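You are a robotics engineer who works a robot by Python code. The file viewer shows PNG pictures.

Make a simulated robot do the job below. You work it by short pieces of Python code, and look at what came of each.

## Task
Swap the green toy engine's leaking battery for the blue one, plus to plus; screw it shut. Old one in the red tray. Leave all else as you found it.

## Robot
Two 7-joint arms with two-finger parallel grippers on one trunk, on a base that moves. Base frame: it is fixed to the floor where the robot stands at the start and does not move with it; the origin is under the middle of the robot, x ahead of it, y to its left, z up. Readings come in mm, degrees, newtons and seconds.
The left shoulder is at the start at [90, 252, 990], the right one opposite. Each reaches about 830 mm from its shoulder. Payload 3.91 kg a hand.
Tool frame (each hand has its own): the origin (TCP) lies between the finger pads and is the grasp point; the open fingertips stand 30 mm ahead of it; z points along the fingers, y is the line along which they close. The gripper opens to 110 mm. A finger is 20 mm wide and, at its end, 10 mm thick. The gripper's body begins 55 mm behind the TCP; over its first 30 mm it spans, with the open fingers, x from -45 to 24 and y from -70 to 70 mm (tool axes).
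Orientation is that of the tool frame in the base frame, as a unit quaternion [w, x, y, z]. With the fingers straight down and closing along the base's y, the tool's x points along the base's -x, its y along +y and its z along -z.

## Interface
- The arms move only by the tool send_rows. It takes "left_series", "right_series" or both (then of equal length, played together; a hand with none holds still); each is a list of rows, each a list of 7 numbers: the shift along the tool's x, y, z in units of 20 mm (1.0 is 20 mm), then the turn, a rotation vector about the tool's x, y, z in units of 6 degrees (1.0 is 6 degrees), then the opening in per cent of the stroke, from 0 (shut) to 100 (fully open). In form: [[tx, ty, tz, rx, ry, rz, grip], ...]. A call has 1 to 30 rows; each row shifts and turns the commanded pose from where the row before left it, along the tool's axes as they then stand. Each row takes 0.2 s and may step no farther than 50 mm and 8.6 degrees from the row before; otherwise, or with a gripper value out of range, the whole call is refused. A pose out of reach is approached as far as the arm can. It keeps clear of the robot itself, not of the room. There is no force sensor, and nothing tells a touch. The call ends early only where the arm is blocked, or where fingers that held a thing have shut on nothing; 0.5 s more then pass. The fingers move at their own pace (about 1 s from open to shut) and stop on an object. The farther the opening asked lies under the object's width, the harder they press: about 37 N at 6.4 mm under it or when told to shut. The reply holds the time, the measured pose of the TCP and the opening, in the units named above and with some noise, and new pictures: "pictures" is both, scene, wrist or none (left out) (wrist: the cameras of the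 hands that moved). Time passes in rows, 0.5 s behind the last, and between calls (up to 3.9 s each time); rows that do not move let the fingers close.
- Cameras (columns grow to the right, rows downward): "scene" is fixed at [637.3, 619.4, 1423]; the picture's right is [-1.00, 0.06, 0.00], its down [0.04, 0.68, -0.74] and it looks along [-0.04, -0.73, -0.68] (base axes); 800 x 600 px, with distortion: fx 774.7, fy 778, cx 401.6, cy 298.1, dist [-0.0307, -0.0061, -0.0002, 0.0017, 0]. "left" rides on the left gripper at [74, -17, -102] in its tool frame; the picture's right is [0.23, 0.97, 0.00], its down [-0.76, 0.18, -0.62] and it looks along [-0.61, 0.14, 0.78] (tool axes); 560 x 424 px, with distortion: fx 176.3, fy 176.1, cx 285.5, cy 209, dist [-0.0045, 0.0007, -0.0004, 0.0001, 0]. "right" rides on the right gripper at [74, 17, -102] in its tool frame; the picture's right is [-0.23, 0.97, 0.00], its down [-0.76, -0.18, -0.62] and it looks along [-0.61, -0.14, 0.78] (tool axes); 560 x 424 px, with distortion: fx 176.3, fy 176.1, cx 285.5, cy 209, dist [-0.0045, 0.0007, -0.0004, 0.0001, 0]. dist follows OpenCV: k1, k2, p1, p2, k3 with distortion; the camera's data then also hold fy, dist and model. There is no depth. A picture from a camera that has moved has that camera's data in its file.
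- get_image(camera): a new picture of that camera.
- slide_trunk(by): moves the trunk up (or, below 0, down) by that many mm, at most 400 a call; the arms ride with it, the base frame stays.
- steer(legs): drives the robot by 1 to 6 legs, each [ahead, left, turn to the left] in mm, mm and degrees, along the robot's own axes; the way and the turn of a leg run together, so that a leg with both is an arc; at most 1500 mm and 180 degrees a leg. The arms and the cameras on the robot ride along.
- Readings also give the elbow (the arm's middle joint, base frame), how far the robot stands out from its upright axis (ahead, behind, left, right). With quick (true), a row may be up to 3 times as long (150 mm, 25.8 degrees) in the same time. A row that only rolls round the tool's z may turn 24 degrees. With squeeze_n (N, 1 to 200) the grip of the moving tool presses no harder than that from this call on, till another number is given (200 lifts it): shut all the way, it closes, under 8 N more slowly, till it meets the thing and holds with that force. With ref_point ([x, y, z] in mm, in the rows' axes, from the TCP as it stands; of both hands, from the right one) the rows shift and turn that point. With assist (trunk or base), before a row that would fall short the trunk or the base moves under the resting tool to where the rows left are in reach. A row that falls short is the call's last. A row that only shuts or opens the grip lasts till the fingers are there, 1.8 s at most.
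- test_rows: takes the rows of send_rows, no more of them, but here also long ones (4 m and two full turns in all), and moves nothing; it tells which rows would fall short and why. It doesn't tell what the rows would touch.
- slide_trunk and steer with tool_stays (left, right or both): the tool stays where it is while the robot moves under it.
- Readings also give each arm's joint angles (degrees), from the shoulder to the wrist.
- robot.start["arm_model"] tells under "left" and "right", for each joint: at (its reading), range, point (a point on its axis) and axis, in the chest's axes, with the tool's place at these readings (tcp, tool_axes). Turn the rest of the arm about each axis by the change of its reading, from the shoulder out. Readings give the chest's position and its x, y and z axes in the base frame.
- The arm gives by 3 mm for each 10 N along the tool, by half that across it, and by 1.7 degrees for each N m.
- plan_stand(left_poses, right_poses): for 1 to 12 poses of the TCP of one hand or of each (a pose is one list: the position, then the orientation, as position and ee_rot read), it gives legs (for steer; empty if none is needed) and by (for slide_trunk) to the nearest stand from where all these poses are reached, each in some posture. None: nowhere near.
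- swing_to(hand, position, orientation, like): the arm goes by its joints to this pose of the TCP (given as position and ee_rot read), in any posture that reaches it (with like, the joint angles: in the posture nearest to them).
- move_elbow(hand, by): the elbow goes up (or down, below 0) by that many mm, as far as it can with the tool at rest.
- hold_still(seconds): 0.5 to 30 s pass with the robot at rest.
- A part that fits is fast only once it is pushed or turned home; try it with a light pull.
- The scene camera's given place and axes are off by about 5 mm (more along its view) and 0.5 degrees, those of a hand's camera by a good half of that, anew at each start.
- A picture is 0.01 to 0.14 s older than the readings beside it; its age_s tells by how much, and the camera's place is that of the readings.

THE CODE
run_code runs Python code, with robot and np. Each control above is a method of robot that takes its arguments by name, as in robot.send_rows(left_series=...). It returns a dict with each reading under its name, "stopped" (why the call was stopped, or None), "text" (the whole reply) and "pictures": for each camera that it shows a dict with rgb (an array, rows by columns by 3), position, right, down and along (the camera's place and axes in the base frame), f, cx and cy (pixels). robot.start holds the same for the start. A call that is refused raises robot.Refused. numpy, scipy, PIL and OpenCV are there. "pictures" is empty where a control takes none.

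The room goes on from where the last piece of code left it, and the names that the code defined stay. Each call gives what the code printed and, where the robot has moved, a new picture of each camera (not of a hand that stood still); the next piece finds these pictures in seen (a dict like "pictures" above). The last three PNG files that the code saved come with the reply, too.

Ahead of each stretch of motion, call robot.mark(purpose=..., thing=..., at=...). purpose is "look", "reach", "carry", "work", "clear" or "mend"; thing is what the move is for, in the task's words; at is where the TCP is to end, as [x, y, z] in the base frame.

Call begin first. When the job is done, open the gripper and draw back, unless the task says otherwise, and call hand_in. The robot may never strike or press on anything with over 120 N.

Request:
begin()

```text
The code runs in /workdir/runs/start0.
t: 0.0
left_position: [405.0, 284.8, 909.1]
left_ee_rot: [0.0, 0.0, 1.0, 0.0]
left_gripper_width: 110.0
left_joint angles: [112.1, 60.0, -51.1, 128.1, 101.3, -115.2, 68.2]
left_elbow: [274.4, 531.6, 962.0]
right_position: [350.1, -103.8, 1006.4]
right_ee_rot: [0.0, -0.001, 1.0, 0.0]
right_gripper_width: 110.1
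right_joint angles: [135.2, 25.6, -57.6, 121.7, -62.0, 115.2, -75.2]
right_elbow: [395.7, -371.3, 1056.4]
trunk travel left (down, up): [-249.0, 266.0]
robot x, y, heading: [4.9, 2.9, -0.1]
stands out: [465.0, 321.0, 604.0, 446.0]
chest position: [74.1, 0.4, 1003.1]
chest axes: [[0.8061, 0.0, -0.5918], [0.0, 1.0, 0.0], [0.5918, 0.0, 0.8061]]
at 0 s; pictures: scene, right, left
```

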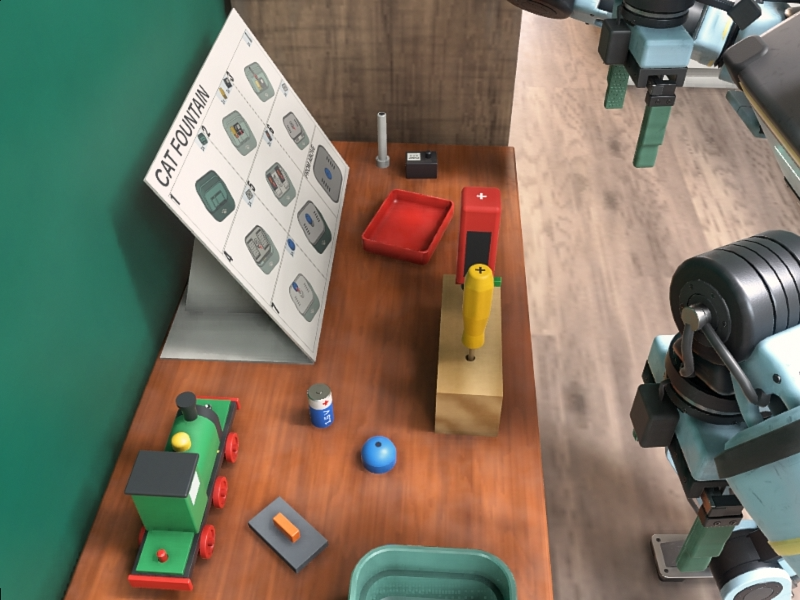

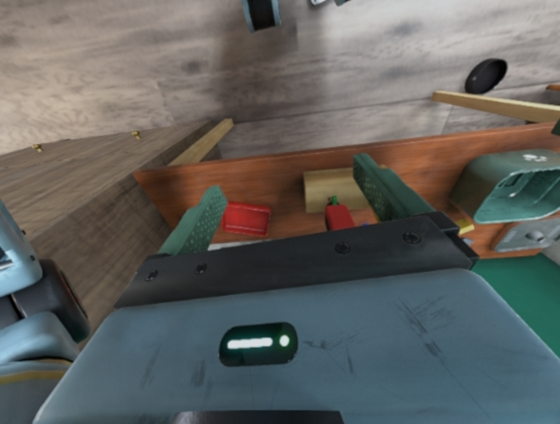

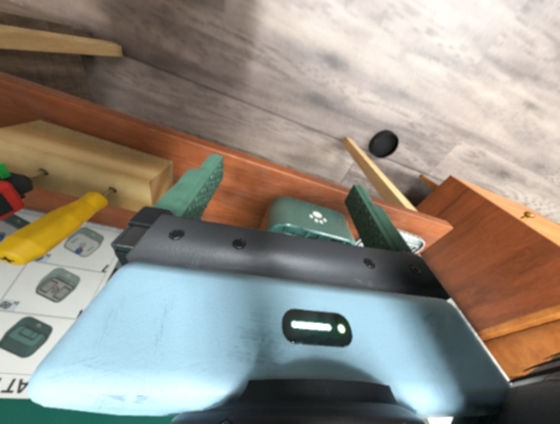

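```python
from PIL import Image
import cv2, os, json
print(robot.start.keys())
print(robot.start['arm_model'])
r=robot.get_image(camera='scene')
p=r['pictures']['scene']
print({k:v for k,v in p.items() if k!='rgb'})
def crop(img,box,s,name):
    im=Image.fromarray(img).crop(box); im=im.resize((int(im.width*s),int(im.height*s)),Image.BICUBIC); im.save(name)
crop(p['rgb'],(100,370,340,600),4,'a.png')
crop(p['rgb'],(340,90,540,450),3,'b.png')
crop(p['rgb'],(130,0,370,370),3,'c.png')
```

```text
dict_keys(['stopped', 'text', 't', 'left_position', 'left_ee_rot', 'left_gripper_width', 'left_joint angles', 'left_elbow', 'right_position', 'right_ee_rot', 'right_gripper_width', 'right_joint angles', 'right_elbow', 'trunk travel left (down, up)', 'robot x, y, heading', 'stands out', 'chest position', 'chest axes', 'pictures', 'arm_model'])
{'left': {'at': [112.1, 60.01, -51.05, 128.11, 101.34, -115.17, 68.21], 'range': [[-66.0, 170.0], [-23.0, 147.0], [-147.0, 147.0], [2.0, 144.0], [-164.0, 164.0], [-115.0, 115.0], [-172.0, 172.0]], 'point': [[20.0, 182.0, 0.0], [20.0, 252.0, 0.0], [66.2, 338.5, 18.8], [185.8, 528.6, 87.6], [205.7, 459.2, 160.8], [209.8, 283.7, 273.9], [242.3, 283.7, 229.6]], 'axis': [[0.0, -1.0, 0.0], [-0.3762, 0.0, 0.9266], [-0.4631, -0.8661, -0.188], [0.797, -0.3142, -0.5158], [-0.0192, 0.8404, -0.5416], [-0.7485, -0.3712, -0.5495], [-0.5918, 0.0, 0.8061]], 'slides': [False, False, False, False, False, False, False], 'tcp': [322.2, 283.7, 120.8], 'tool_axes': [[-0.8061, 0.0, -0.5918], [0.0, 1.0, 0.0], [0.5918, 0.0, -0.8061]]}, 'right': {'at': [135.16, 25.6, -57.64, 121.72, -61.98, 115.16, -75.18], 'range': [[-66.0, 170.0], [-23.0, 147.0], [-147.0, 147.0], [2.0, 144.0], [-164.0, 164.0], [-115.0, 115.0], [-172.0, 172.0]], 'point': [[20.0, -182.0, 0.0], [20.0, -252.0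, 0.0], [83.5, -295.1, 63.8], [228.0, -372.9, 231.9], [199.2, -285.9, 278.4], [107.7, -103.1, 321.2], [140.2, -103.1, 276.9]], 'axis': [[0.0, -1.0, 0.0], [0.709, 0.0, -0.7052], [0.636, -0.4321, 0.6394], [-0.762, -0.4827, 0.4317], [-0.4382, 0.8752, 0.2051], [-0.7789, -0.2559, -0.5726], [0.5924, -0.0004, -0.8056]], 'slides': [False, False, False, False, False, False, False], 'tcp': [220.2, -103.2, 168.2], 'tool_axes': [[-0.8056, -0.0001, -0.5924], [0.0001, 1.0, -0.0004], [0.5924, -0.0004, -0.8056]]}}
{'position': array([ 637.3,  619.4, 1423. ]), 'right': array([-0.9984,  0.0573,  0.    ]), 'down': array([ 0.0388,  0.6763, -0.7356]), 'along': array([-0.0421, -0.7344, -0.6774]), 'f': 774.7, 'cx': 401.6, 'cy': 298.1, 'fy': 778.0, 'dist': array([-0.0307, -0.0061, -0.0002,  0.0017,  0.    ]), 'model': 'radial', 'age_s': 0.08}
at 0 s; pictures: a.png, b.png, c.png
```

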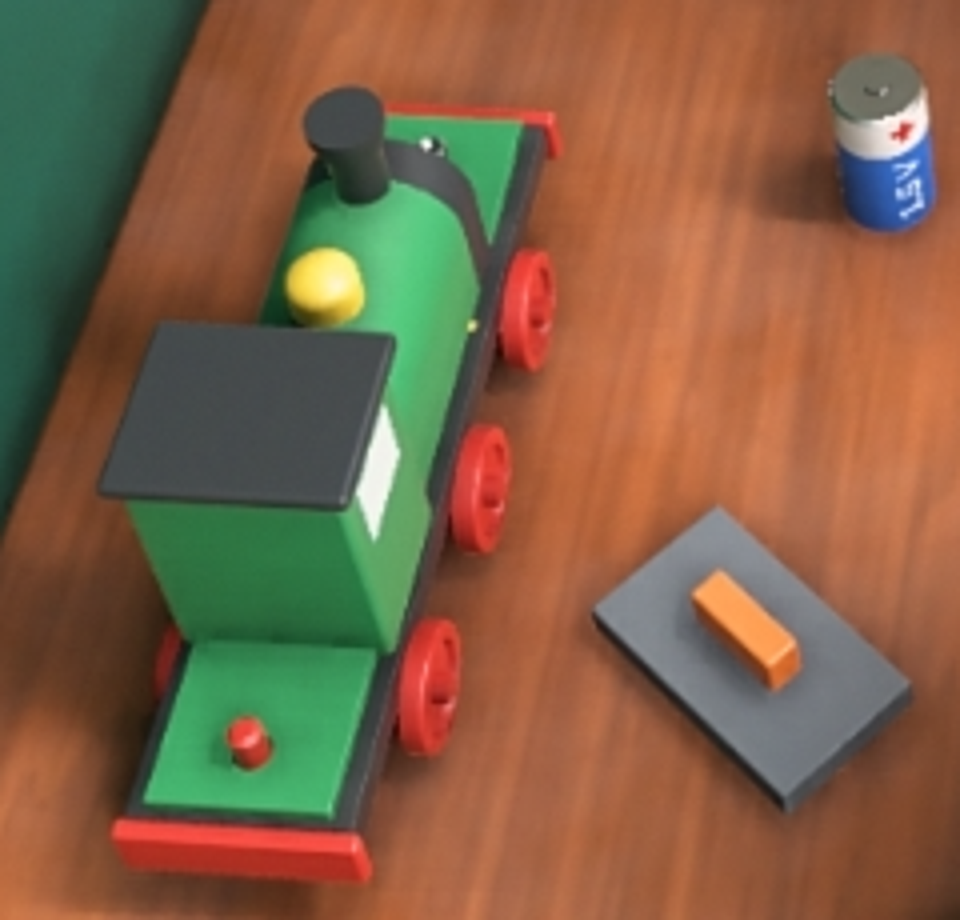

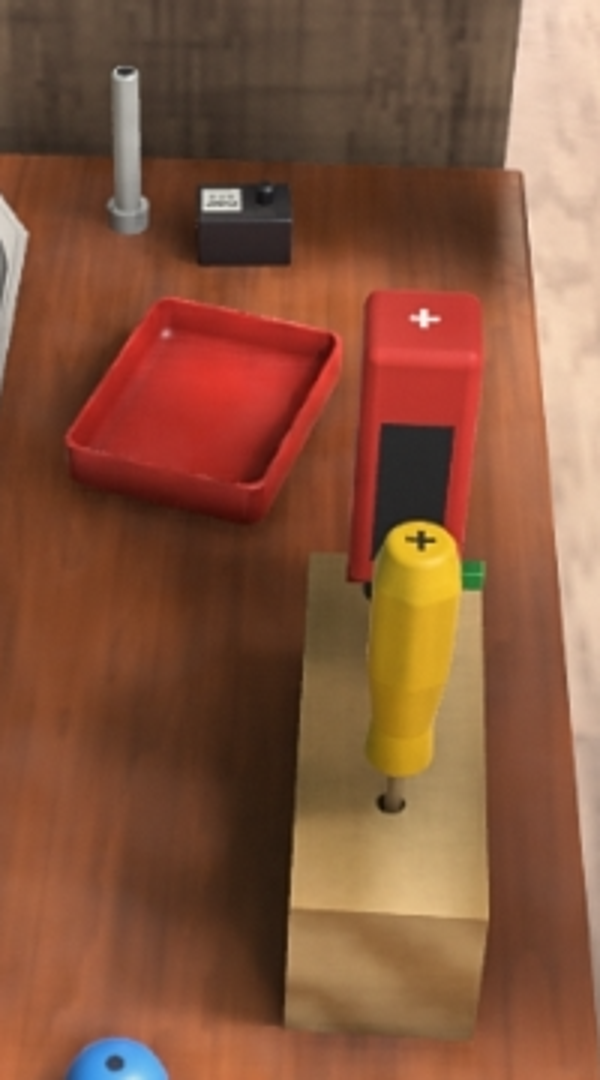

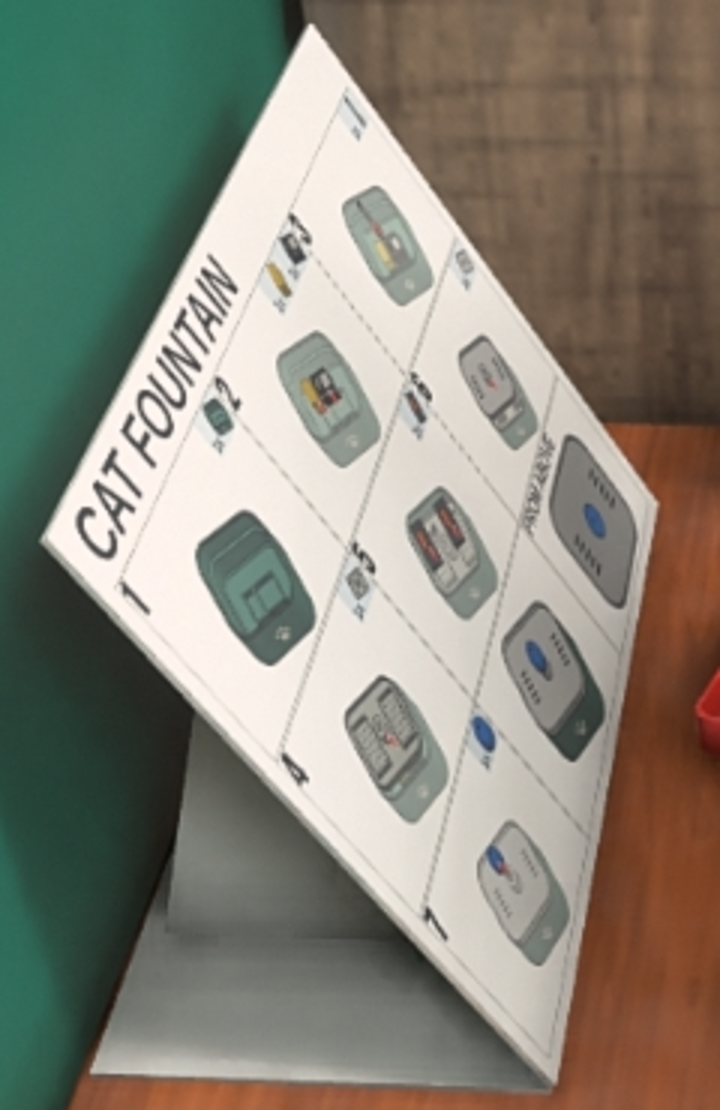

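```python
from scipy.spatial.transform import Rotation as Rot
def K(p): return np.array([[p['f'],0,p['cx']],[0,p.get('fy',p['f']),p['cy']],[0,0,1.]])
def Rc(p):
    M=np.array([p['right'],p['down'],p['along']],float).T
    u,s,vt=np.linalg.svd(M); return u@vt
def ray(p,uv):
    x=cv2.undistortPoints(np.array([[uv]],float),K(p),np.array(p['dist'],float))[0,0]
    d=Rc(p)@np.array([x[0],x[1],1]); return np.array(p['position'],float),d/np.linalg.norm(d)
def onz(p,uv,z):
    o,d=ray(p,uv); return o+d*(z-o[2])/d[2]
def proj(p,X):
    X=np.atleast_2d(np.array(X,float)); Y=(X-p['position'])@Rc(p)
    return cv2.projectPoints(Y,np.zeros(3),np.zeros(3),K(p),np.array(p['dist'],float))[0][:,0]
def tri(*obs):
    A=np.zeros((3,3));b=np.zeros(3);rs=[]
    for p,uv in obs:
        o,d=ray(p,uv);M=np.eye(3)-np.outer(d,d);A+=M;b+=M@o;rs.append((o,M))
    X=np.linalg.solve(A,b);return X.round(1),[round(float(np.linalg.norm(M@(X-o))),1) for o,M in rs]
np.set_printoptions(suppress=True,precision=3)
S0=p
L0=robot.get_image(camera='left')['pictures']['left']
R0=robot.get_image(camera='right')['pictures']['right']
crop(L0['rgb'],(0,0,560,424),2.5,'a.png')
crop(R0['rgb'],(100,100,560,300),3,'b.png')
crop(S0['rgb'],(0,0,800,600),2,'c.png')
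print({k:v for k,v in L0.items() if k!='rgb'})
```

```text
{'position': array([ 330.9,  266.9, 1010.6]), 'right': array([-0.227,  0.974,  0.   ]), 'down': array([0.762, 0.178, 0.622]), 'along': array([ 0.606,  0.141, -0.783]), 'f': 176.3, 'cx': 285.5, 'cy': 209.0, 'fy': 176.1, 'dist': array([-0.004,  0.001, -0.   ,  0.   ,  0.   ]), 'model': 'radial', 'age_s': 0.031}
at 0 s; pictures: a.png, b.png, c.png
```

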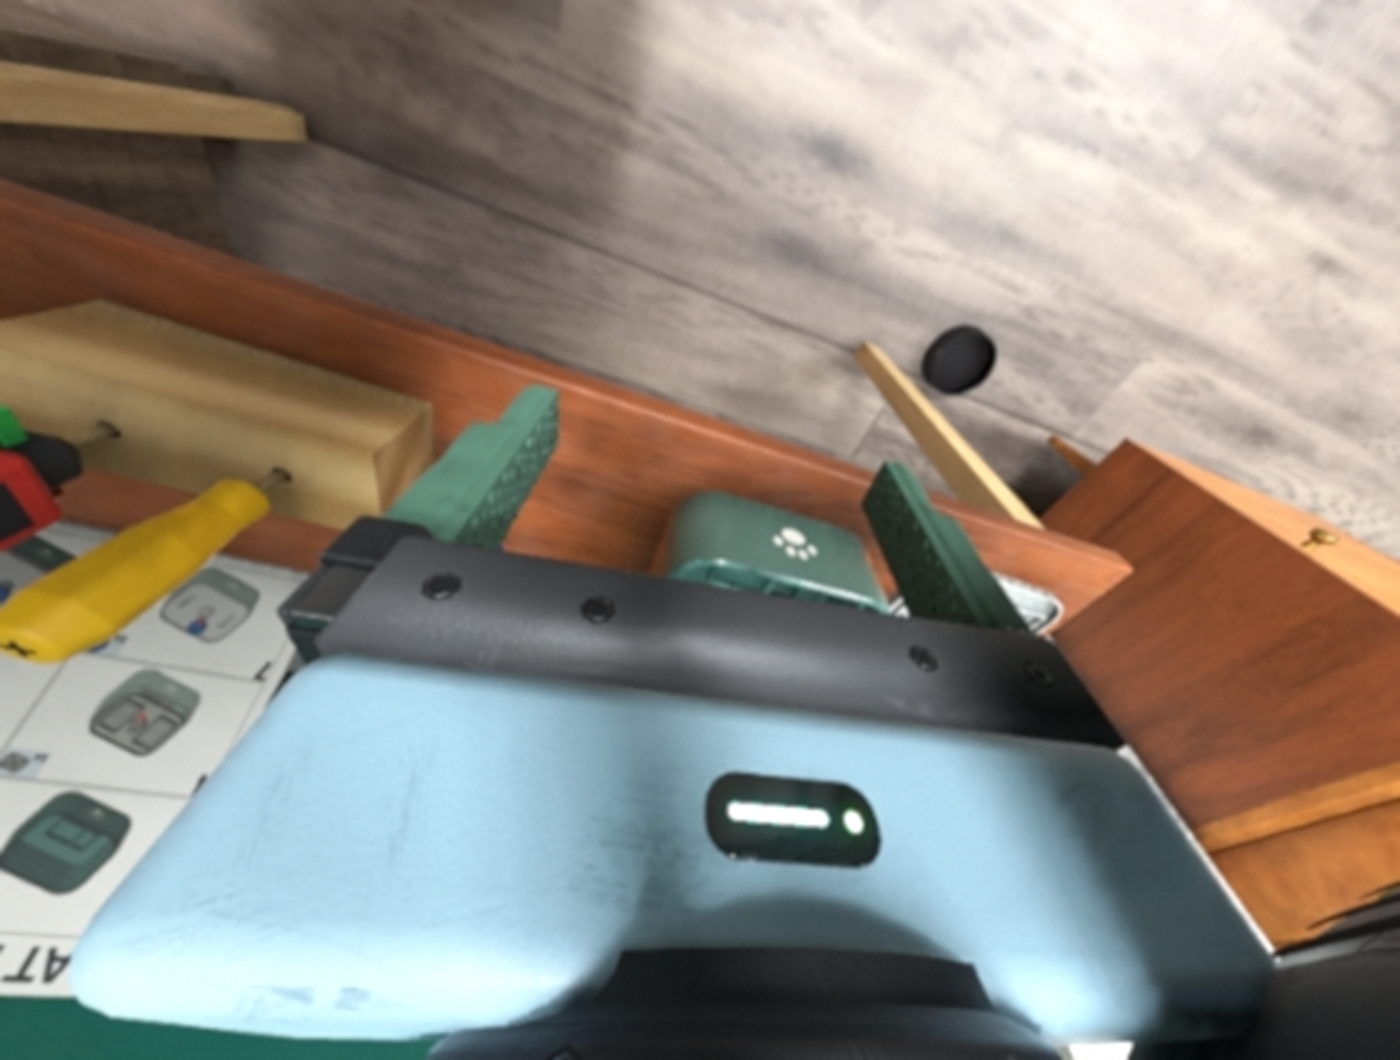

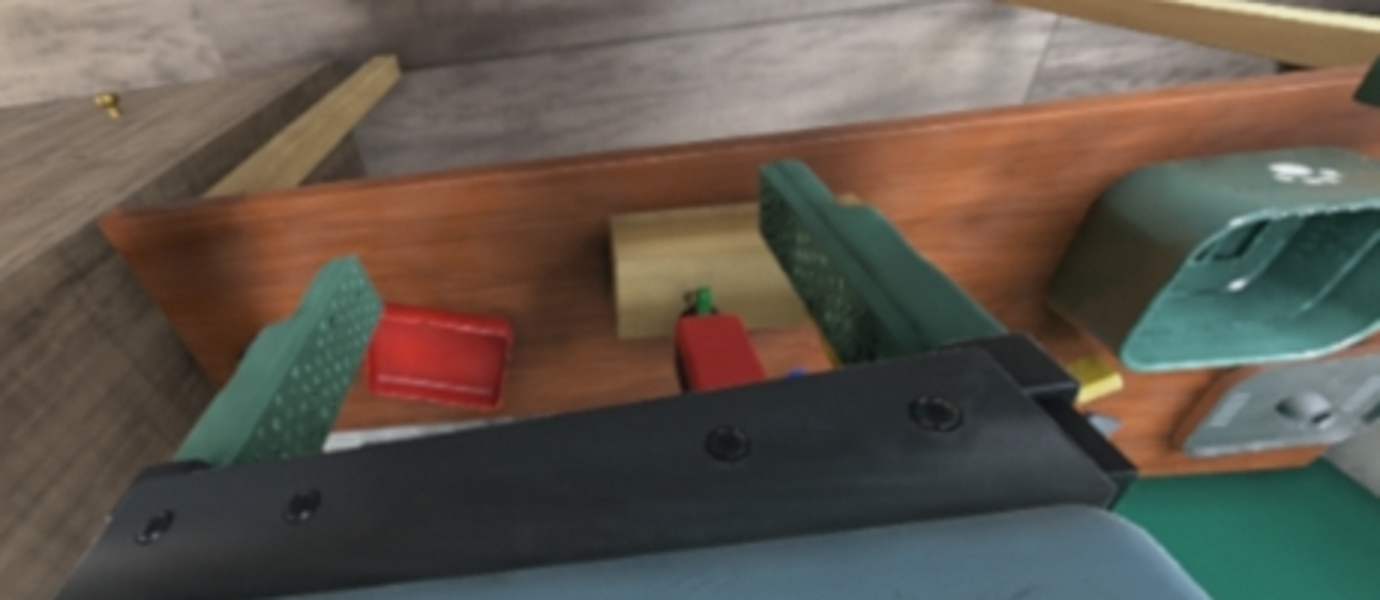

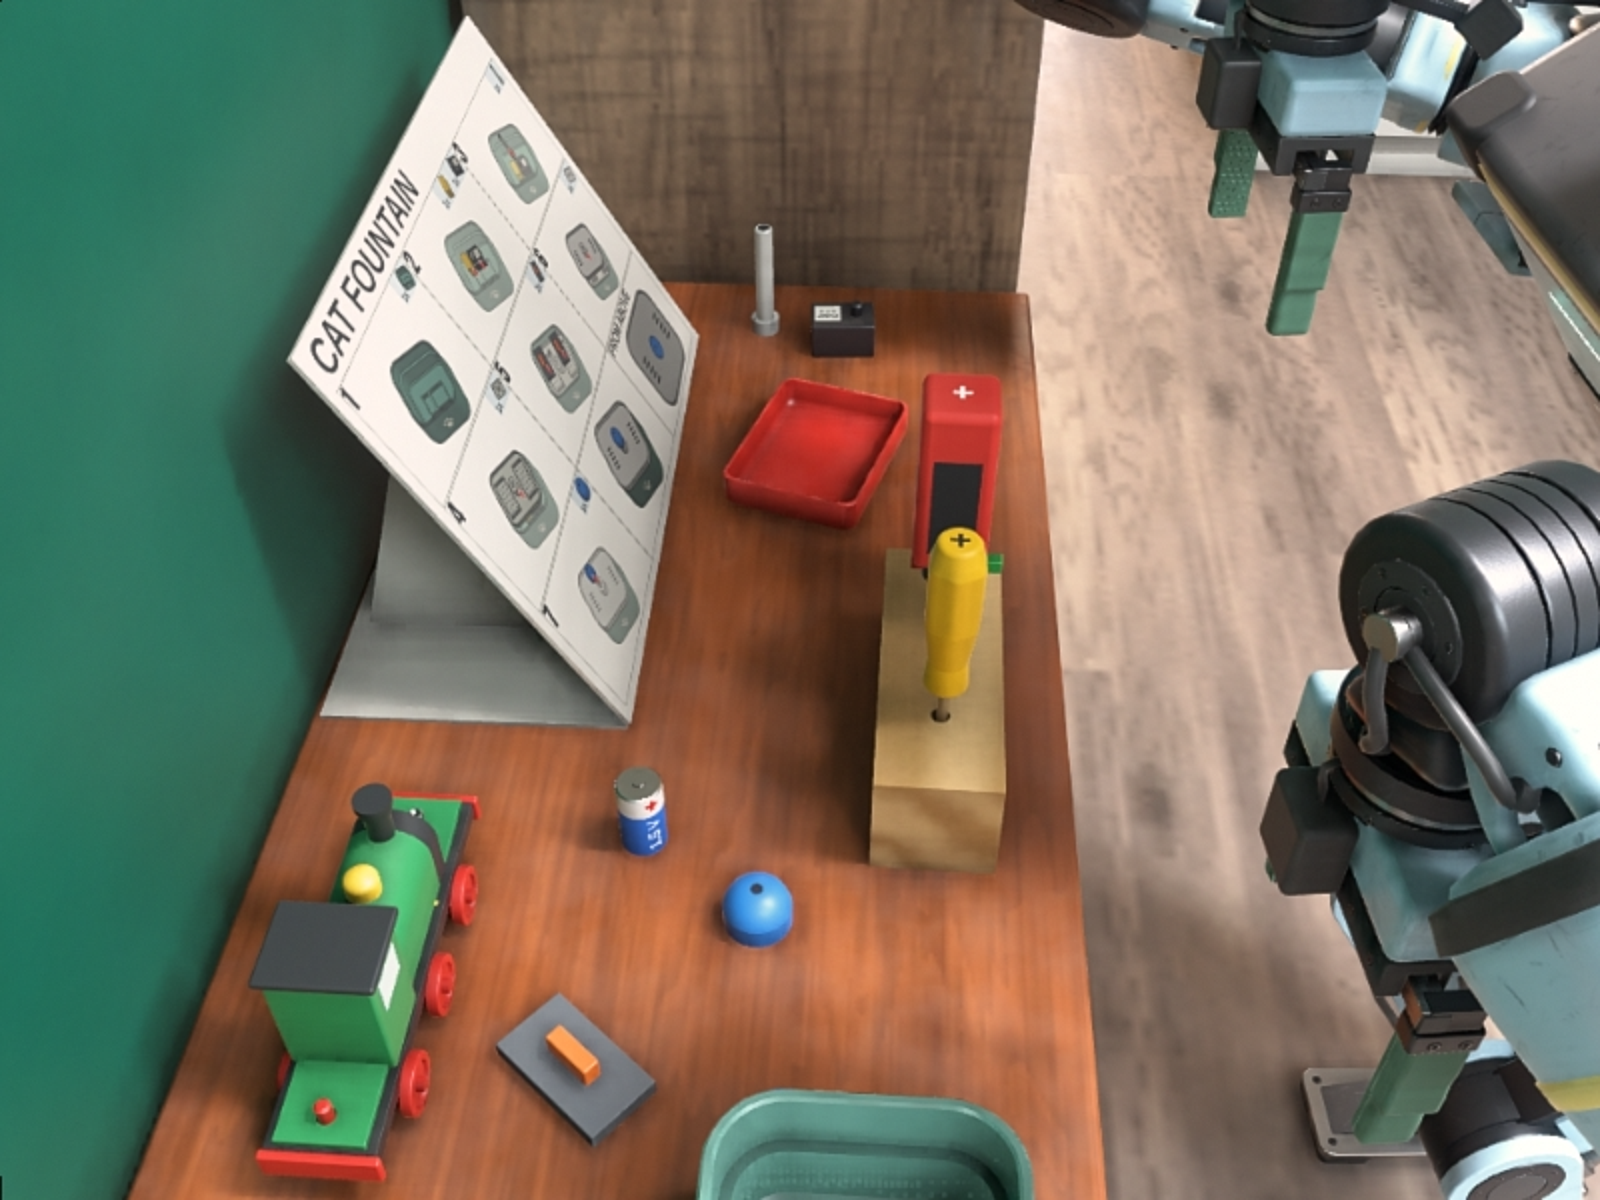

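```python
print('hole',tri((S0,(470.5,357.5)),(L0,(111.6,190))))
print('blk top',tri((S0,(502,396)),(L0,(149.6,181.6))))
print('blk bot',tri((S0,(498,435)),(L0,(172.5,161))))
print('tbl corner',tri((S0,(514,147)),(R0,(133.6,171.5))))
print('ytop',tri((S0,(480,269.7)),(L0,(6,259))))
print('blk top far',tri((S0,(443,274.5)),(R0,(100+619/3,100+337/3))))
print('tray corner',tri((S0,(362.5,236)),(R0,(100+500/3,100+407/3))))
```

```text
hole (array([527.8,  41.6, 790.2]), [5.0, 5.0])
blk top (array([500.6,  99.3, 789.8]), [5.9, 5.9])
blk bot (array([498.3,  99.3, 722.9]), [6.1, 6.1])
tbl corner (array([ 384.2, -483.9,  730.9]), [4.5, 4.5])
ytop (array([526.6,  37.5, 914.1]), [5.1, 5.1])
blk top far (array([544. , -99. , 795.6]), [1.4, 1.4])
tray corner (array([ 641.3, -228.9,  756.1]), [3.3, 3.3])
at 0 s; pictures: none, as the robot has not moved
```

```python
def ortho(p,z,x0,x1,y0,y1,s,name=None,grid=50):
    # picture: up=+x, left=+y
    xs=np.arange(x1,x0,-1/s); ys=np.arange(y1,y0,-1/s)
    X,Y=np.meshgrid(xs,ys,indexing='ij'); P=np.stack([X.ravel(),Y.ravel(),np.full(X.size,z)],1)
    Yc=(P-p['position'])@Rc(p); x=Yc[:,0]/Yc[:,2]; y=Yc[:,1]/Yc[:,2]; k1,k2,p1,p2,k3=p['dist']; r2=x*x+y*y
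    rad=1+k1*r2+k2*r2*r2
    u=(x*rad+2*p1*x*y+p2*(r2+2*x*x))*p['f']+p['cx']; v=(y*rad+p1*(r2+2*y*y)+2*p2*x*y)*p['fy']+p['cy']
    u[Yc[:,2]<=1]=-10
    im=cv2.remap(p['rgb'],u.reshape(X.shape).astype('f4'),v.reshape(X.shape).astype('f4'),cv2.INTER_CUBIC)
    if grid:
        im0=im.copy()
        for gx in np.arange(np.ceil(x0/grid)*grid,x1,grid):
            r=int(round((x1-gx)*s)); cv2.line(im,(0,r),(im.shape[1],r),(255,255,255),1)
        for gy in np.arange(np.ceil(y0/grid)*grid,y1,grid):
            c=int(round((y1-gy)*s)); cv2.line(im,(c,0),(c,im.shape[0]),(255,255,255),1)
        im=cv2.addWeighted(im,0.3,im0,0.7,0)
        for gx in np.arange(np.ceil(x0/grid)*grid,x1,grid): cv2.putText(im,str(int(gx)),(2,int((x1-gx)*s)-2),0,0.4,(255,255,0),1)
        for gy in np.arange(np.ceil(y0/grid)*grid,y1,grid): cv2.putText(im,str(int(gy)),(int((y1-gy)*s)+2,12),0,0.4,(255,255,0),1)
    if name: Image.fromarray(im).save(name)
    return im
_=ortho(S0,727,350,950,-520,450,1.5,'a.png')
for n,uv in dict(w1=(231,462),w2=(219,508),w3=(206,558),bat=(322,420),ball=(379,460),filt=(298,572)).items(): print(n,onz(S0,uv,727))
```

```text
w1 [793.488 114.686 727.   ]
w2 [800.108 171.279 727.   ]
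w3 [806.624 226.92  727.   ]
bat [695.906  62.695 727.   ]
ball [633.287 120.803 727.   ]
filt [716.013 246.238 727.   ]
at 0 s; pictures: a.png
```

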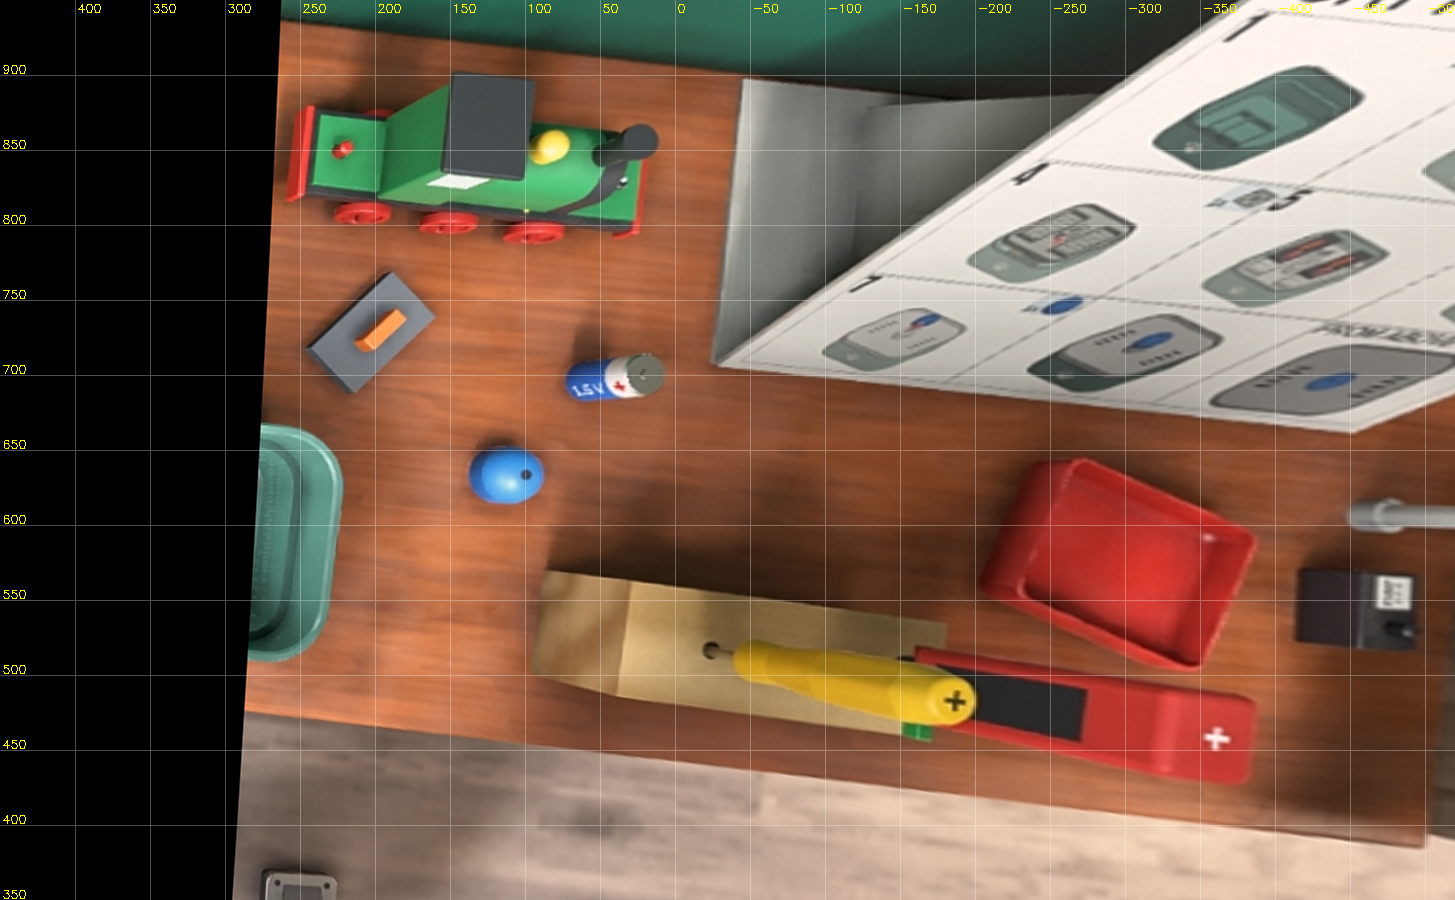

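```python
def avg(cam,n=6):
    ps=[robot.get_image(camera=cam)['pictures'][cam] for i in range(n)]
    q=dict(ps[-1]); q['rgb']=np.clip(np.mean([a['rgb'].astype(float) for a in ps],0)+.5,0,255).astype('u1')
    for k in ['position','right','down','along']: q[k]=np.mean([a[k] for a in ps],0)
    return q
r=robot.get_image(camera='scene'); print(r['text'])
S0=avg('scene',8)
r=robot.get_image(camera='scene'); print(r.get('t'))
def zoom(p,box,s,name,pts=None,step=10,gamma=1):
    img=p['rgb'] if isinstance(p,dict) else p
    x0,y0,x1,y1=box
    M=np.array([[s,0,-x0*s],[0,s,-y0*s]],float)   # pixel centre (u,v) -> ((u-x0)*s,(v-y0)*s)
    im=cv2.warpAffine(img,M,(int((x1-x0)*s),int((y1-y0)*s)),flags=cv2.INTER_CUBIC)
    if gamma!=1: im=(255*(im/255.)**gamma).astype('u1')
    for u in range(int(np.ceil(x0/step)*step),x1,step):
        c=int((u-x0)*s); cv2.line(im,(c,0),(c,7),(255,255,0),1); cv2.putText(im,str(u),(c-10,18),0,0.35,(255,255,0),1)
    for v in range(int(np.ceil(y0/step)*step),y1,step):
        c=int((v-y0)*s); cv2.line(im,(0,c),(7,c),(255,255,0),1); cv2.putText(im,str(v),(9,c+4),0,0.35,(255,255,0),1)
    if pts is not None:
        for u,v in pts:
            cv2.circle(im,(int(round((u-x0)*s)),int(round((v-y0)*s))),2,(255,0,255),-1)
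    Image.fromarray(im).save(name)
zoom(S0,(110,380,260,600),6,'a.png')
zoom(S0,(420,170,520,380),5,'b.png')
```

```text
taken
None
at 0 s; pictures: a.png, b.png
```

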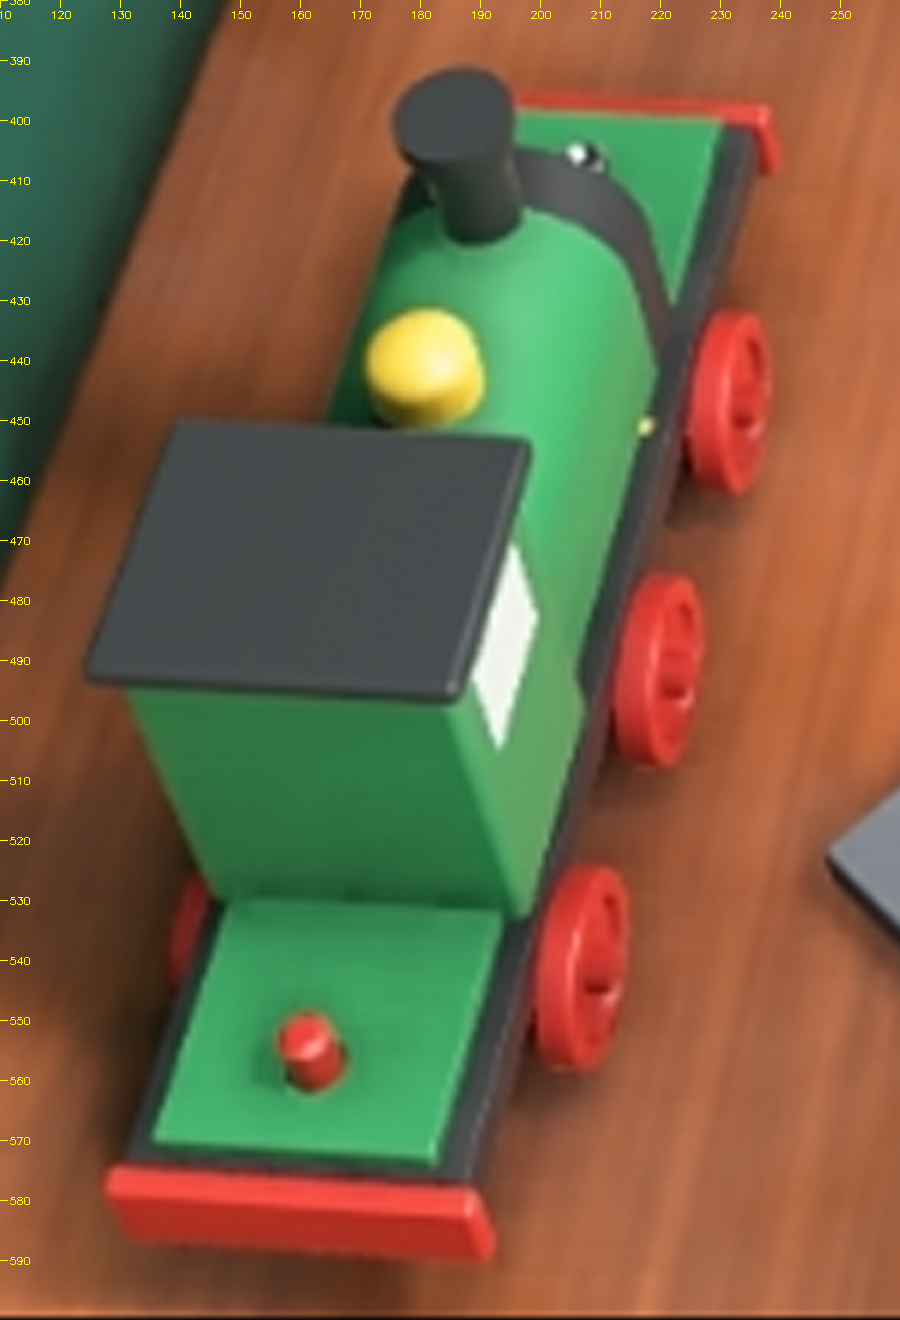

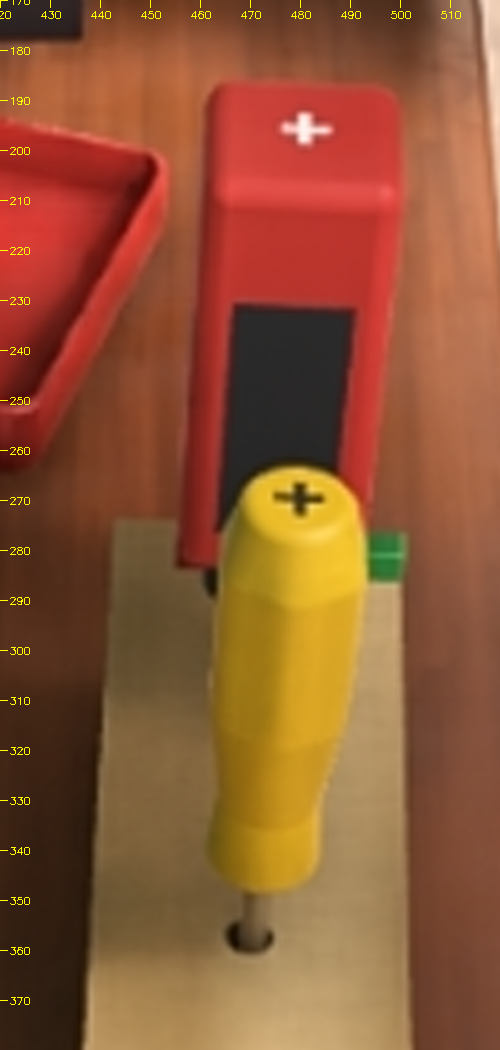

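```python
from scipy.optimize import least_squares
def ef(x,u,v,w):
    th=x[2]; U=np.array([-np.sin(th),-np.cos(th),0]); V=np.array([-np.cos(th),np.sin(th),0])
    return np.array([x[0],x[1],727])+U*u+V*v+np.array([0,0,w])
def res(x):
    _,_,th,rw,rl,rh,cu,ch,bu,bw,bh,fu,wv,w1,wd,wr,ku,kh,bl=x
    o=[((-rl,rw,rh),(186,494.5)),((-rl,-rw,rh),(124,491.5)),((rl,rw,rh),(198,453)),((rl,-rw,rh),(139,450)),
       ((cu,0,ch),(185.5,399.5)),((bu,bw,bh),(189.5,582)),((bu,-bw,bh),(127,578.5)),((fu,bw,bh),(238,397.5)),((bu,bw,bl),(192,590.5)),
       ((w1,wv,wr),(209.5,541.5)),((w1+wd,wv,wr),(222,491.5)),((w1+2*wd,wv,wr),(233.5,447)),((ku,0,kh),(161,552.5)),((w1,wv,0),(212.5,553)) ]
    return np.concatenate([(proj(S0,ef(x,*a))[0]-b) for a,b in o[:-1]]+[[(wr-17)]])
s=least_squares(res,[830,200,0.1,28,25,100,100,100,-70,30,30,150,36,-20,56,17,-50,45,20]); print(dict(zip('x y th rw rl rh cu ch bu bw bh fu wv w1 wd wr ku kh bl'.split(),s.x.round(2))),s.fun.round(1))
E0=s.x
for z in (760,770,790,810,820): print(z,onz(S0,(207,406),z))
for z in (0,150,250): print(z,onz(S0,(652,535),z))
print('red top',onz(S0,(481,196),950),onz(S0,(481,196),930))
print('rim',tri((S0,(365,560)),(R0,(100+1130/3,100+360/3))))
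D=[0,0,1,0]
print(robot.plan_stand(left_poses=[[830,160,800]+D,[830,160,950]+D],right_poses=[[520,40,890]+D,[830,100,980]+D,[570,-280,780]+D])['text'])
```

```text
{'x': np.float64(2202.28), 'y': np.float64(-2764.3), 'th': np.float64(0.11), 'rw': np.float64(226.14), 'rl': np.float64(180.54), 'rh': np.float64(-4053.03), 'cu': np.float64(683.91), 'ch': np.float64(-4053.45), 'bu': np.float64(-548.96), 'bw': np.float64(232.63), 'bh': np.float64(-4623.68), 'fu': np.float64(1198.38), 'wv': np.float64(1719.5), 'w1': np.float64(-2811.83), 'wd': np.float64(56.09), 'wr': np.float64(17.0), 'ku': np.float64(-384.89), 'kh': np.float64(-4518.3), 'bl': np.float64(-4748.36)} [-0.1  0.1  0.1 -0.1  0.1 -0.  -0.1  0.1  0.   0.  -0.3  0.2  0.  -0.
 -0.1 -0.   0.4 -0.1 -0.  -0.1  0.1  0.2 -0.  -0.1  0.   0.   0. ]
760 [820.167  62.753 760.   ]
770 [817.409  71.149 770.   ]
790 [811.893  87.941 790.   ]
810 [806.376 104.732 810.   ]
820 [803.618 113.128 820.   ]
0 [  78.694 -182.611    0.   ]
150 [137.578 -98.07  150.   ]
250 [176.833 -41.709 250.   ]
red top [515.521 -46.181 950.   ] [510.372 -74.323 930.   ]
rim (array([647.5, 283.3, 807.7]), [2.6, 2.6])
legs: [[300.0, 150.0, 0.0], [0.0, 0.0, -15.0]]
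by: 100.0
at 0 s; pictures: scene
```

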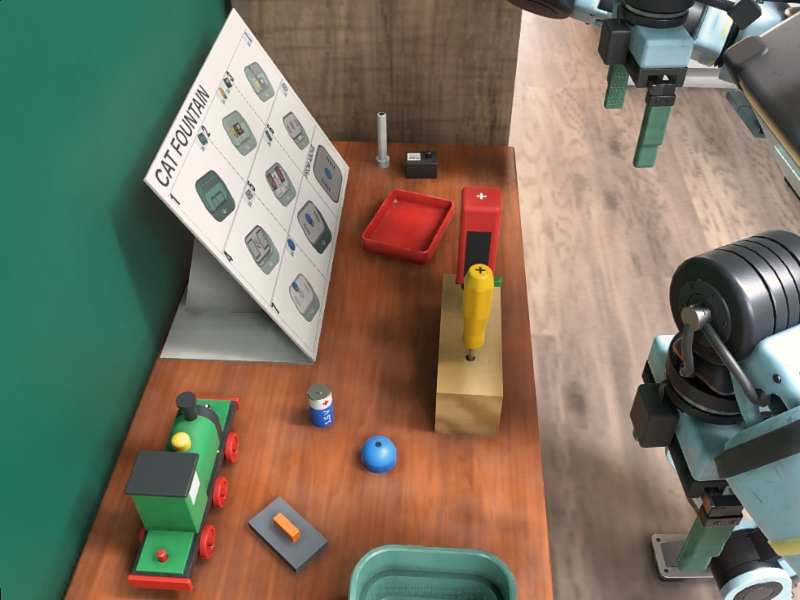

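```python
def res2(x): return np.concatenate([res(x),[x[12]-x[9]-8]])
s=least_squares(res2,[830,200,0.1,28,25,100,100,100,-70,30,30,150,36,-20,56,17,-50,45,20]); print({k:float(v) for k,v in zip('x y th rw rl rh cu ch bu bw bh fu wv w1 wd wr ku kh bl'.split(),s.x.round(2))},s.fun.round(1))
E0=s.x
x=E0
pts=[ef(x,x[13]+k*x[14]+17*np.cos(a),x[12],17+17*np.sin(a)) for k in range(3) for a in np.arange(0,6.28,.4)]+[ef(x,x[13]+17*np.cos(a),-x[12],17+17*np.sin(a)) for a in np.arange(0,6.28,.4)]
zoom(S0,(110,380,260,600),6,'a.png',proj(S0,pts))
AM=robot.start['arm_model']
def fk(h,q,allp=False):
    m=AM[h]; R=np.eye(3); t=np.zeros(3); P=[];A=[]
    for i in range(7):
        a=np.array(m['axis'][i]);a=a/np.linalg.norm(a); p=np.array(m['point'][i])
        P.append(R@p+t);A.append(R@a)
        Ri=cv2.Rodrigues(a*np.radians(q[i]-m['at'][i]))[0]
        t=R@(p-Ri@p)+t; R=R@Ri
    pos=R@np.array(m['tcp'])+t; Rt=R@np.array(m['tool_axes']).T
    return (pos,Rt,np.array(P),np.array(A)) if allp else (pos,Rt)
st=robot.start
C=np.array(st['chest axes']).T; cp=np.array(st['chest position'])
for h in ('left','right'):
    pos,Rt,P,A=fk(h,st[h+'_joint angles'],True); print(C@pos+cp,'\n',C@Rt,'\n',P@C.T+cp)
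```

```text
{'x': 835.83, 'y': 190.15, 'th': 0.11, 'rw': 28.69, 'rl': 22.9, 'rh': 93.54, 'cu': 86.76, 'ch': 93.49, 'bu': -69.64, 'bw': 29.51, 'bh': 21.15, 'fu': 152.03, 'wv': 37.51, 'w1': -24.93, 'wd': 56.09, 'wr': 17.0, 'ku': -48.83, 'kh': 34.52, 'bl': 5.33} [-0.1  0.1  0.1 -0.1  0.1 -0.  -0.1  0.1 -0.  -0.  -0.3  0.2  0.  -0.
 -0.1 -0.   0.4 -0.1 -0.  -0.1  0.1  0.2 -0.  -0.1 -0.  -0.   0.  -0. ]
[405.371 284.198 909.58 ] 
 [[-1.    -0.    -0.   ]
 [-0.     1.     0.001]
 [ 0.     0.001 -1.   ]] 
 [[  90.222  182.4    991.264]
 [  90.222  252.4    991.264]
 [ 138.604  338.891  979.074]
 [ 275.771  528.959  963.723]
 [ 335.162  459.537 1010.882]
 [ 405.45   284.    1099.512]
 [ 405.408  284.057 1044.569]]
[ 351.271 -102.88  1008.766] 
 [[-1.    -0.     0.002]
 [-0.     1.    -0.   ]
 [-0.002 -0.    -1.   ]] 
 [[  90.222 -181.6    991.264]
 [  90.222 -251.6    991.264]
 [ 179.156 -294.7   1005.176]
 [ 395.077 -372.51  1055.334]
 [ 399.35  -285.552 1109.93 ]
 [ 350.881 -102.809 1198.677]
 [ 350.935 -102.801 1143.733]]
at 0 s; pictures: a.png
```

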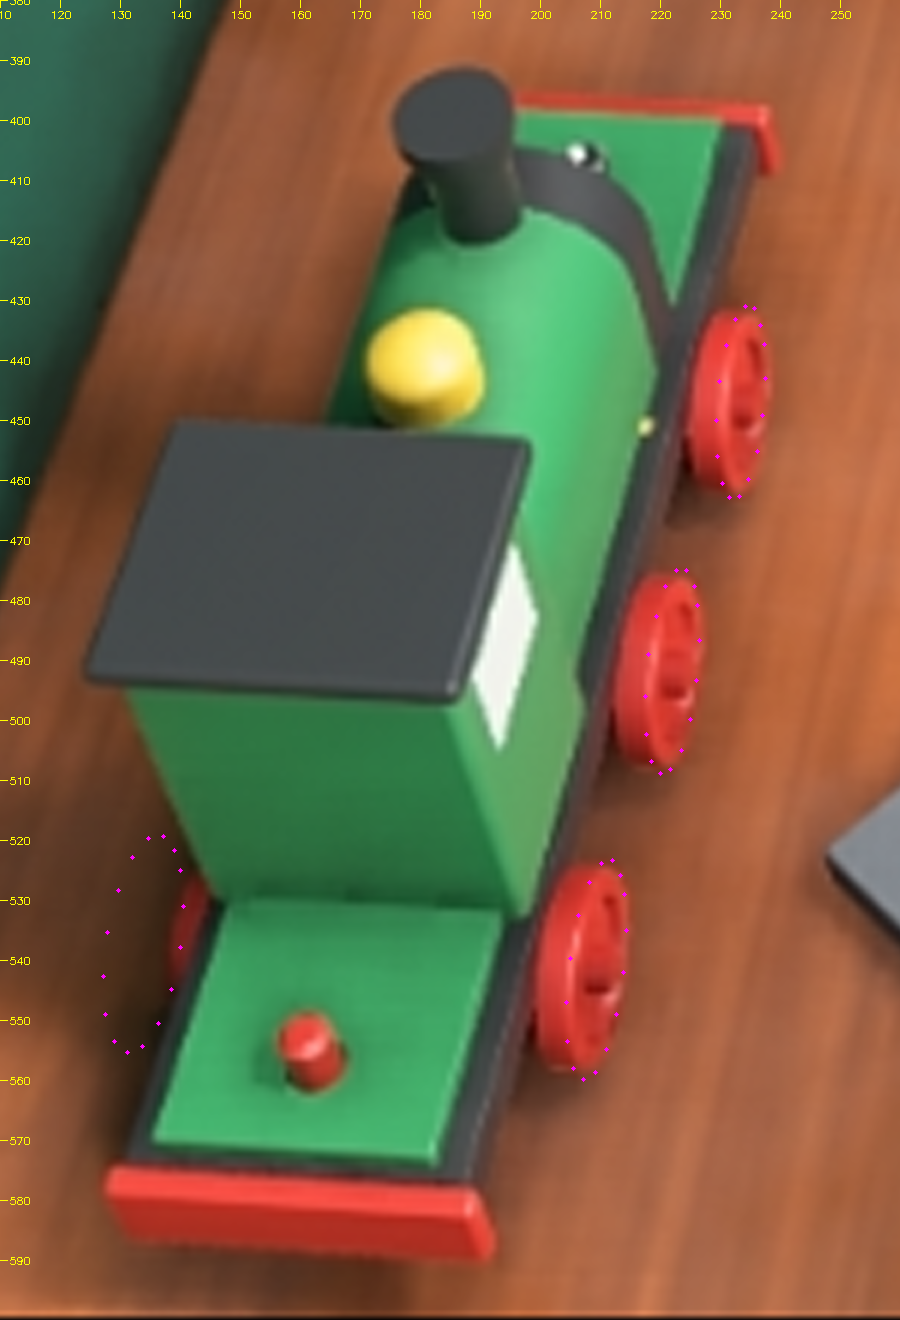

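```python
def onplane(p,uv,P0,n):
    o,d=ray(p,uv); n=np.array(n,float); return o+d*((np.array(P0)-o)@n)/(d@n)
b=onz(S0,(315,362),727); print('sign',b,onplane(S0,(144,180),b,[0.11,0.994,0]))
robot.mark(purpose='reach',thing='green toy engine',at=[405,285,1009])
r=robot.slide_trunk(by=100); print(r['text']); last=r
```

```text
sign [705.98  -26.906 727.   ] [858.639 -43.8   985.517]
t: 1.8
left_position: [404.2, 283.6, 1007.7]
left_ee_rot: [-0.003, 0.0, 1.0, 0.0]
left_gripper_width: 110.0
left_joint angles: [108.4, 58.6, -53.2, 124.5, 100.2, -115.2, 66.0]
left_elbow: [265.7, 524.0, 1060.9]
right_position: [350.9, -102.5, 1105.6]
right_ee_rot: [-0.001, -0.001, 1.0, -0.001]
right_gripper_width: 110.1
right_joint angles: [130.6, 26.2, -59.4, 118.6, -63.3, 115.2, -79.1]
right_elbow: [374.5, -378.2, 1154.7]
trunk travel left (down, up): [-349.0, 166.0]
robot x, y, heading: [4.9, 2.9, -0.1]
stands out: [455.0, 306.0, 600.0, 448.0]
chest position: [56.0, 0.6, 1096.2]
chest axes: [[0.8595, 0.0, -0.5111], [0.0, 1.0, -0.0001], [0.5111, 0.0001, 0.8595]]
at 2 s; pictures: scene, right, left
```

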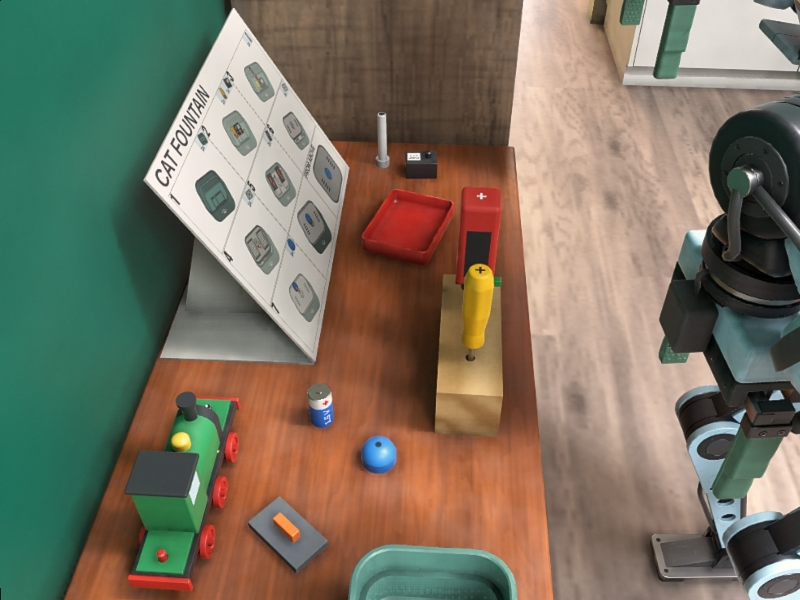

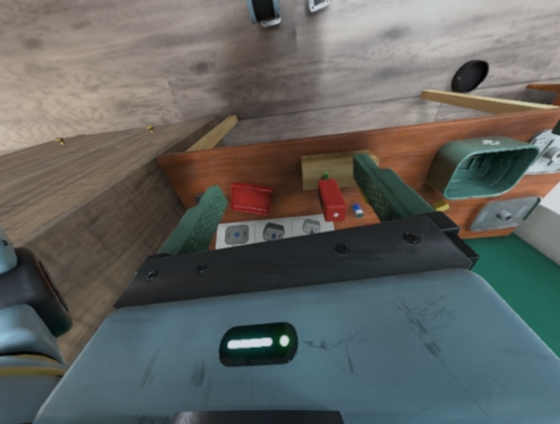

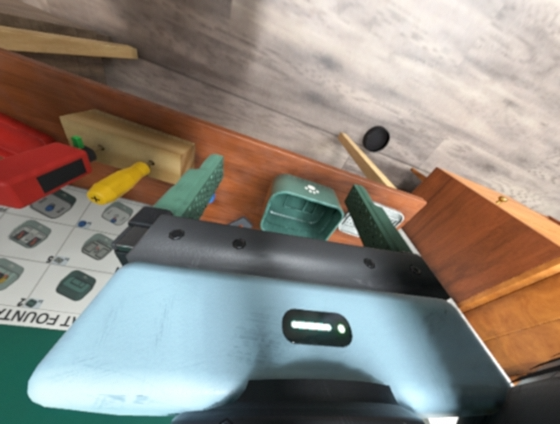

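```python
L1=avg('left',4);R1=avg('right',4);S1=avg('scene',4)
print(onz(L1,(426,201),727),onz(L0,(452,227),727))
print('cab',tri((L0,(451,176)),(L1,(438,168))))
zoom(L1,(0,90,240,260),5,'a.png');zoom(R1,(140,130,400,260),5,'b.png')
```

```text
[516.01  696.663 727.   ] [516.131 694.196 727.   ]
cab (array([ 563.3, 1219.6,  174.8]), [0.9, 0.9])
at 2 s; pictures: a.png, b.png
```

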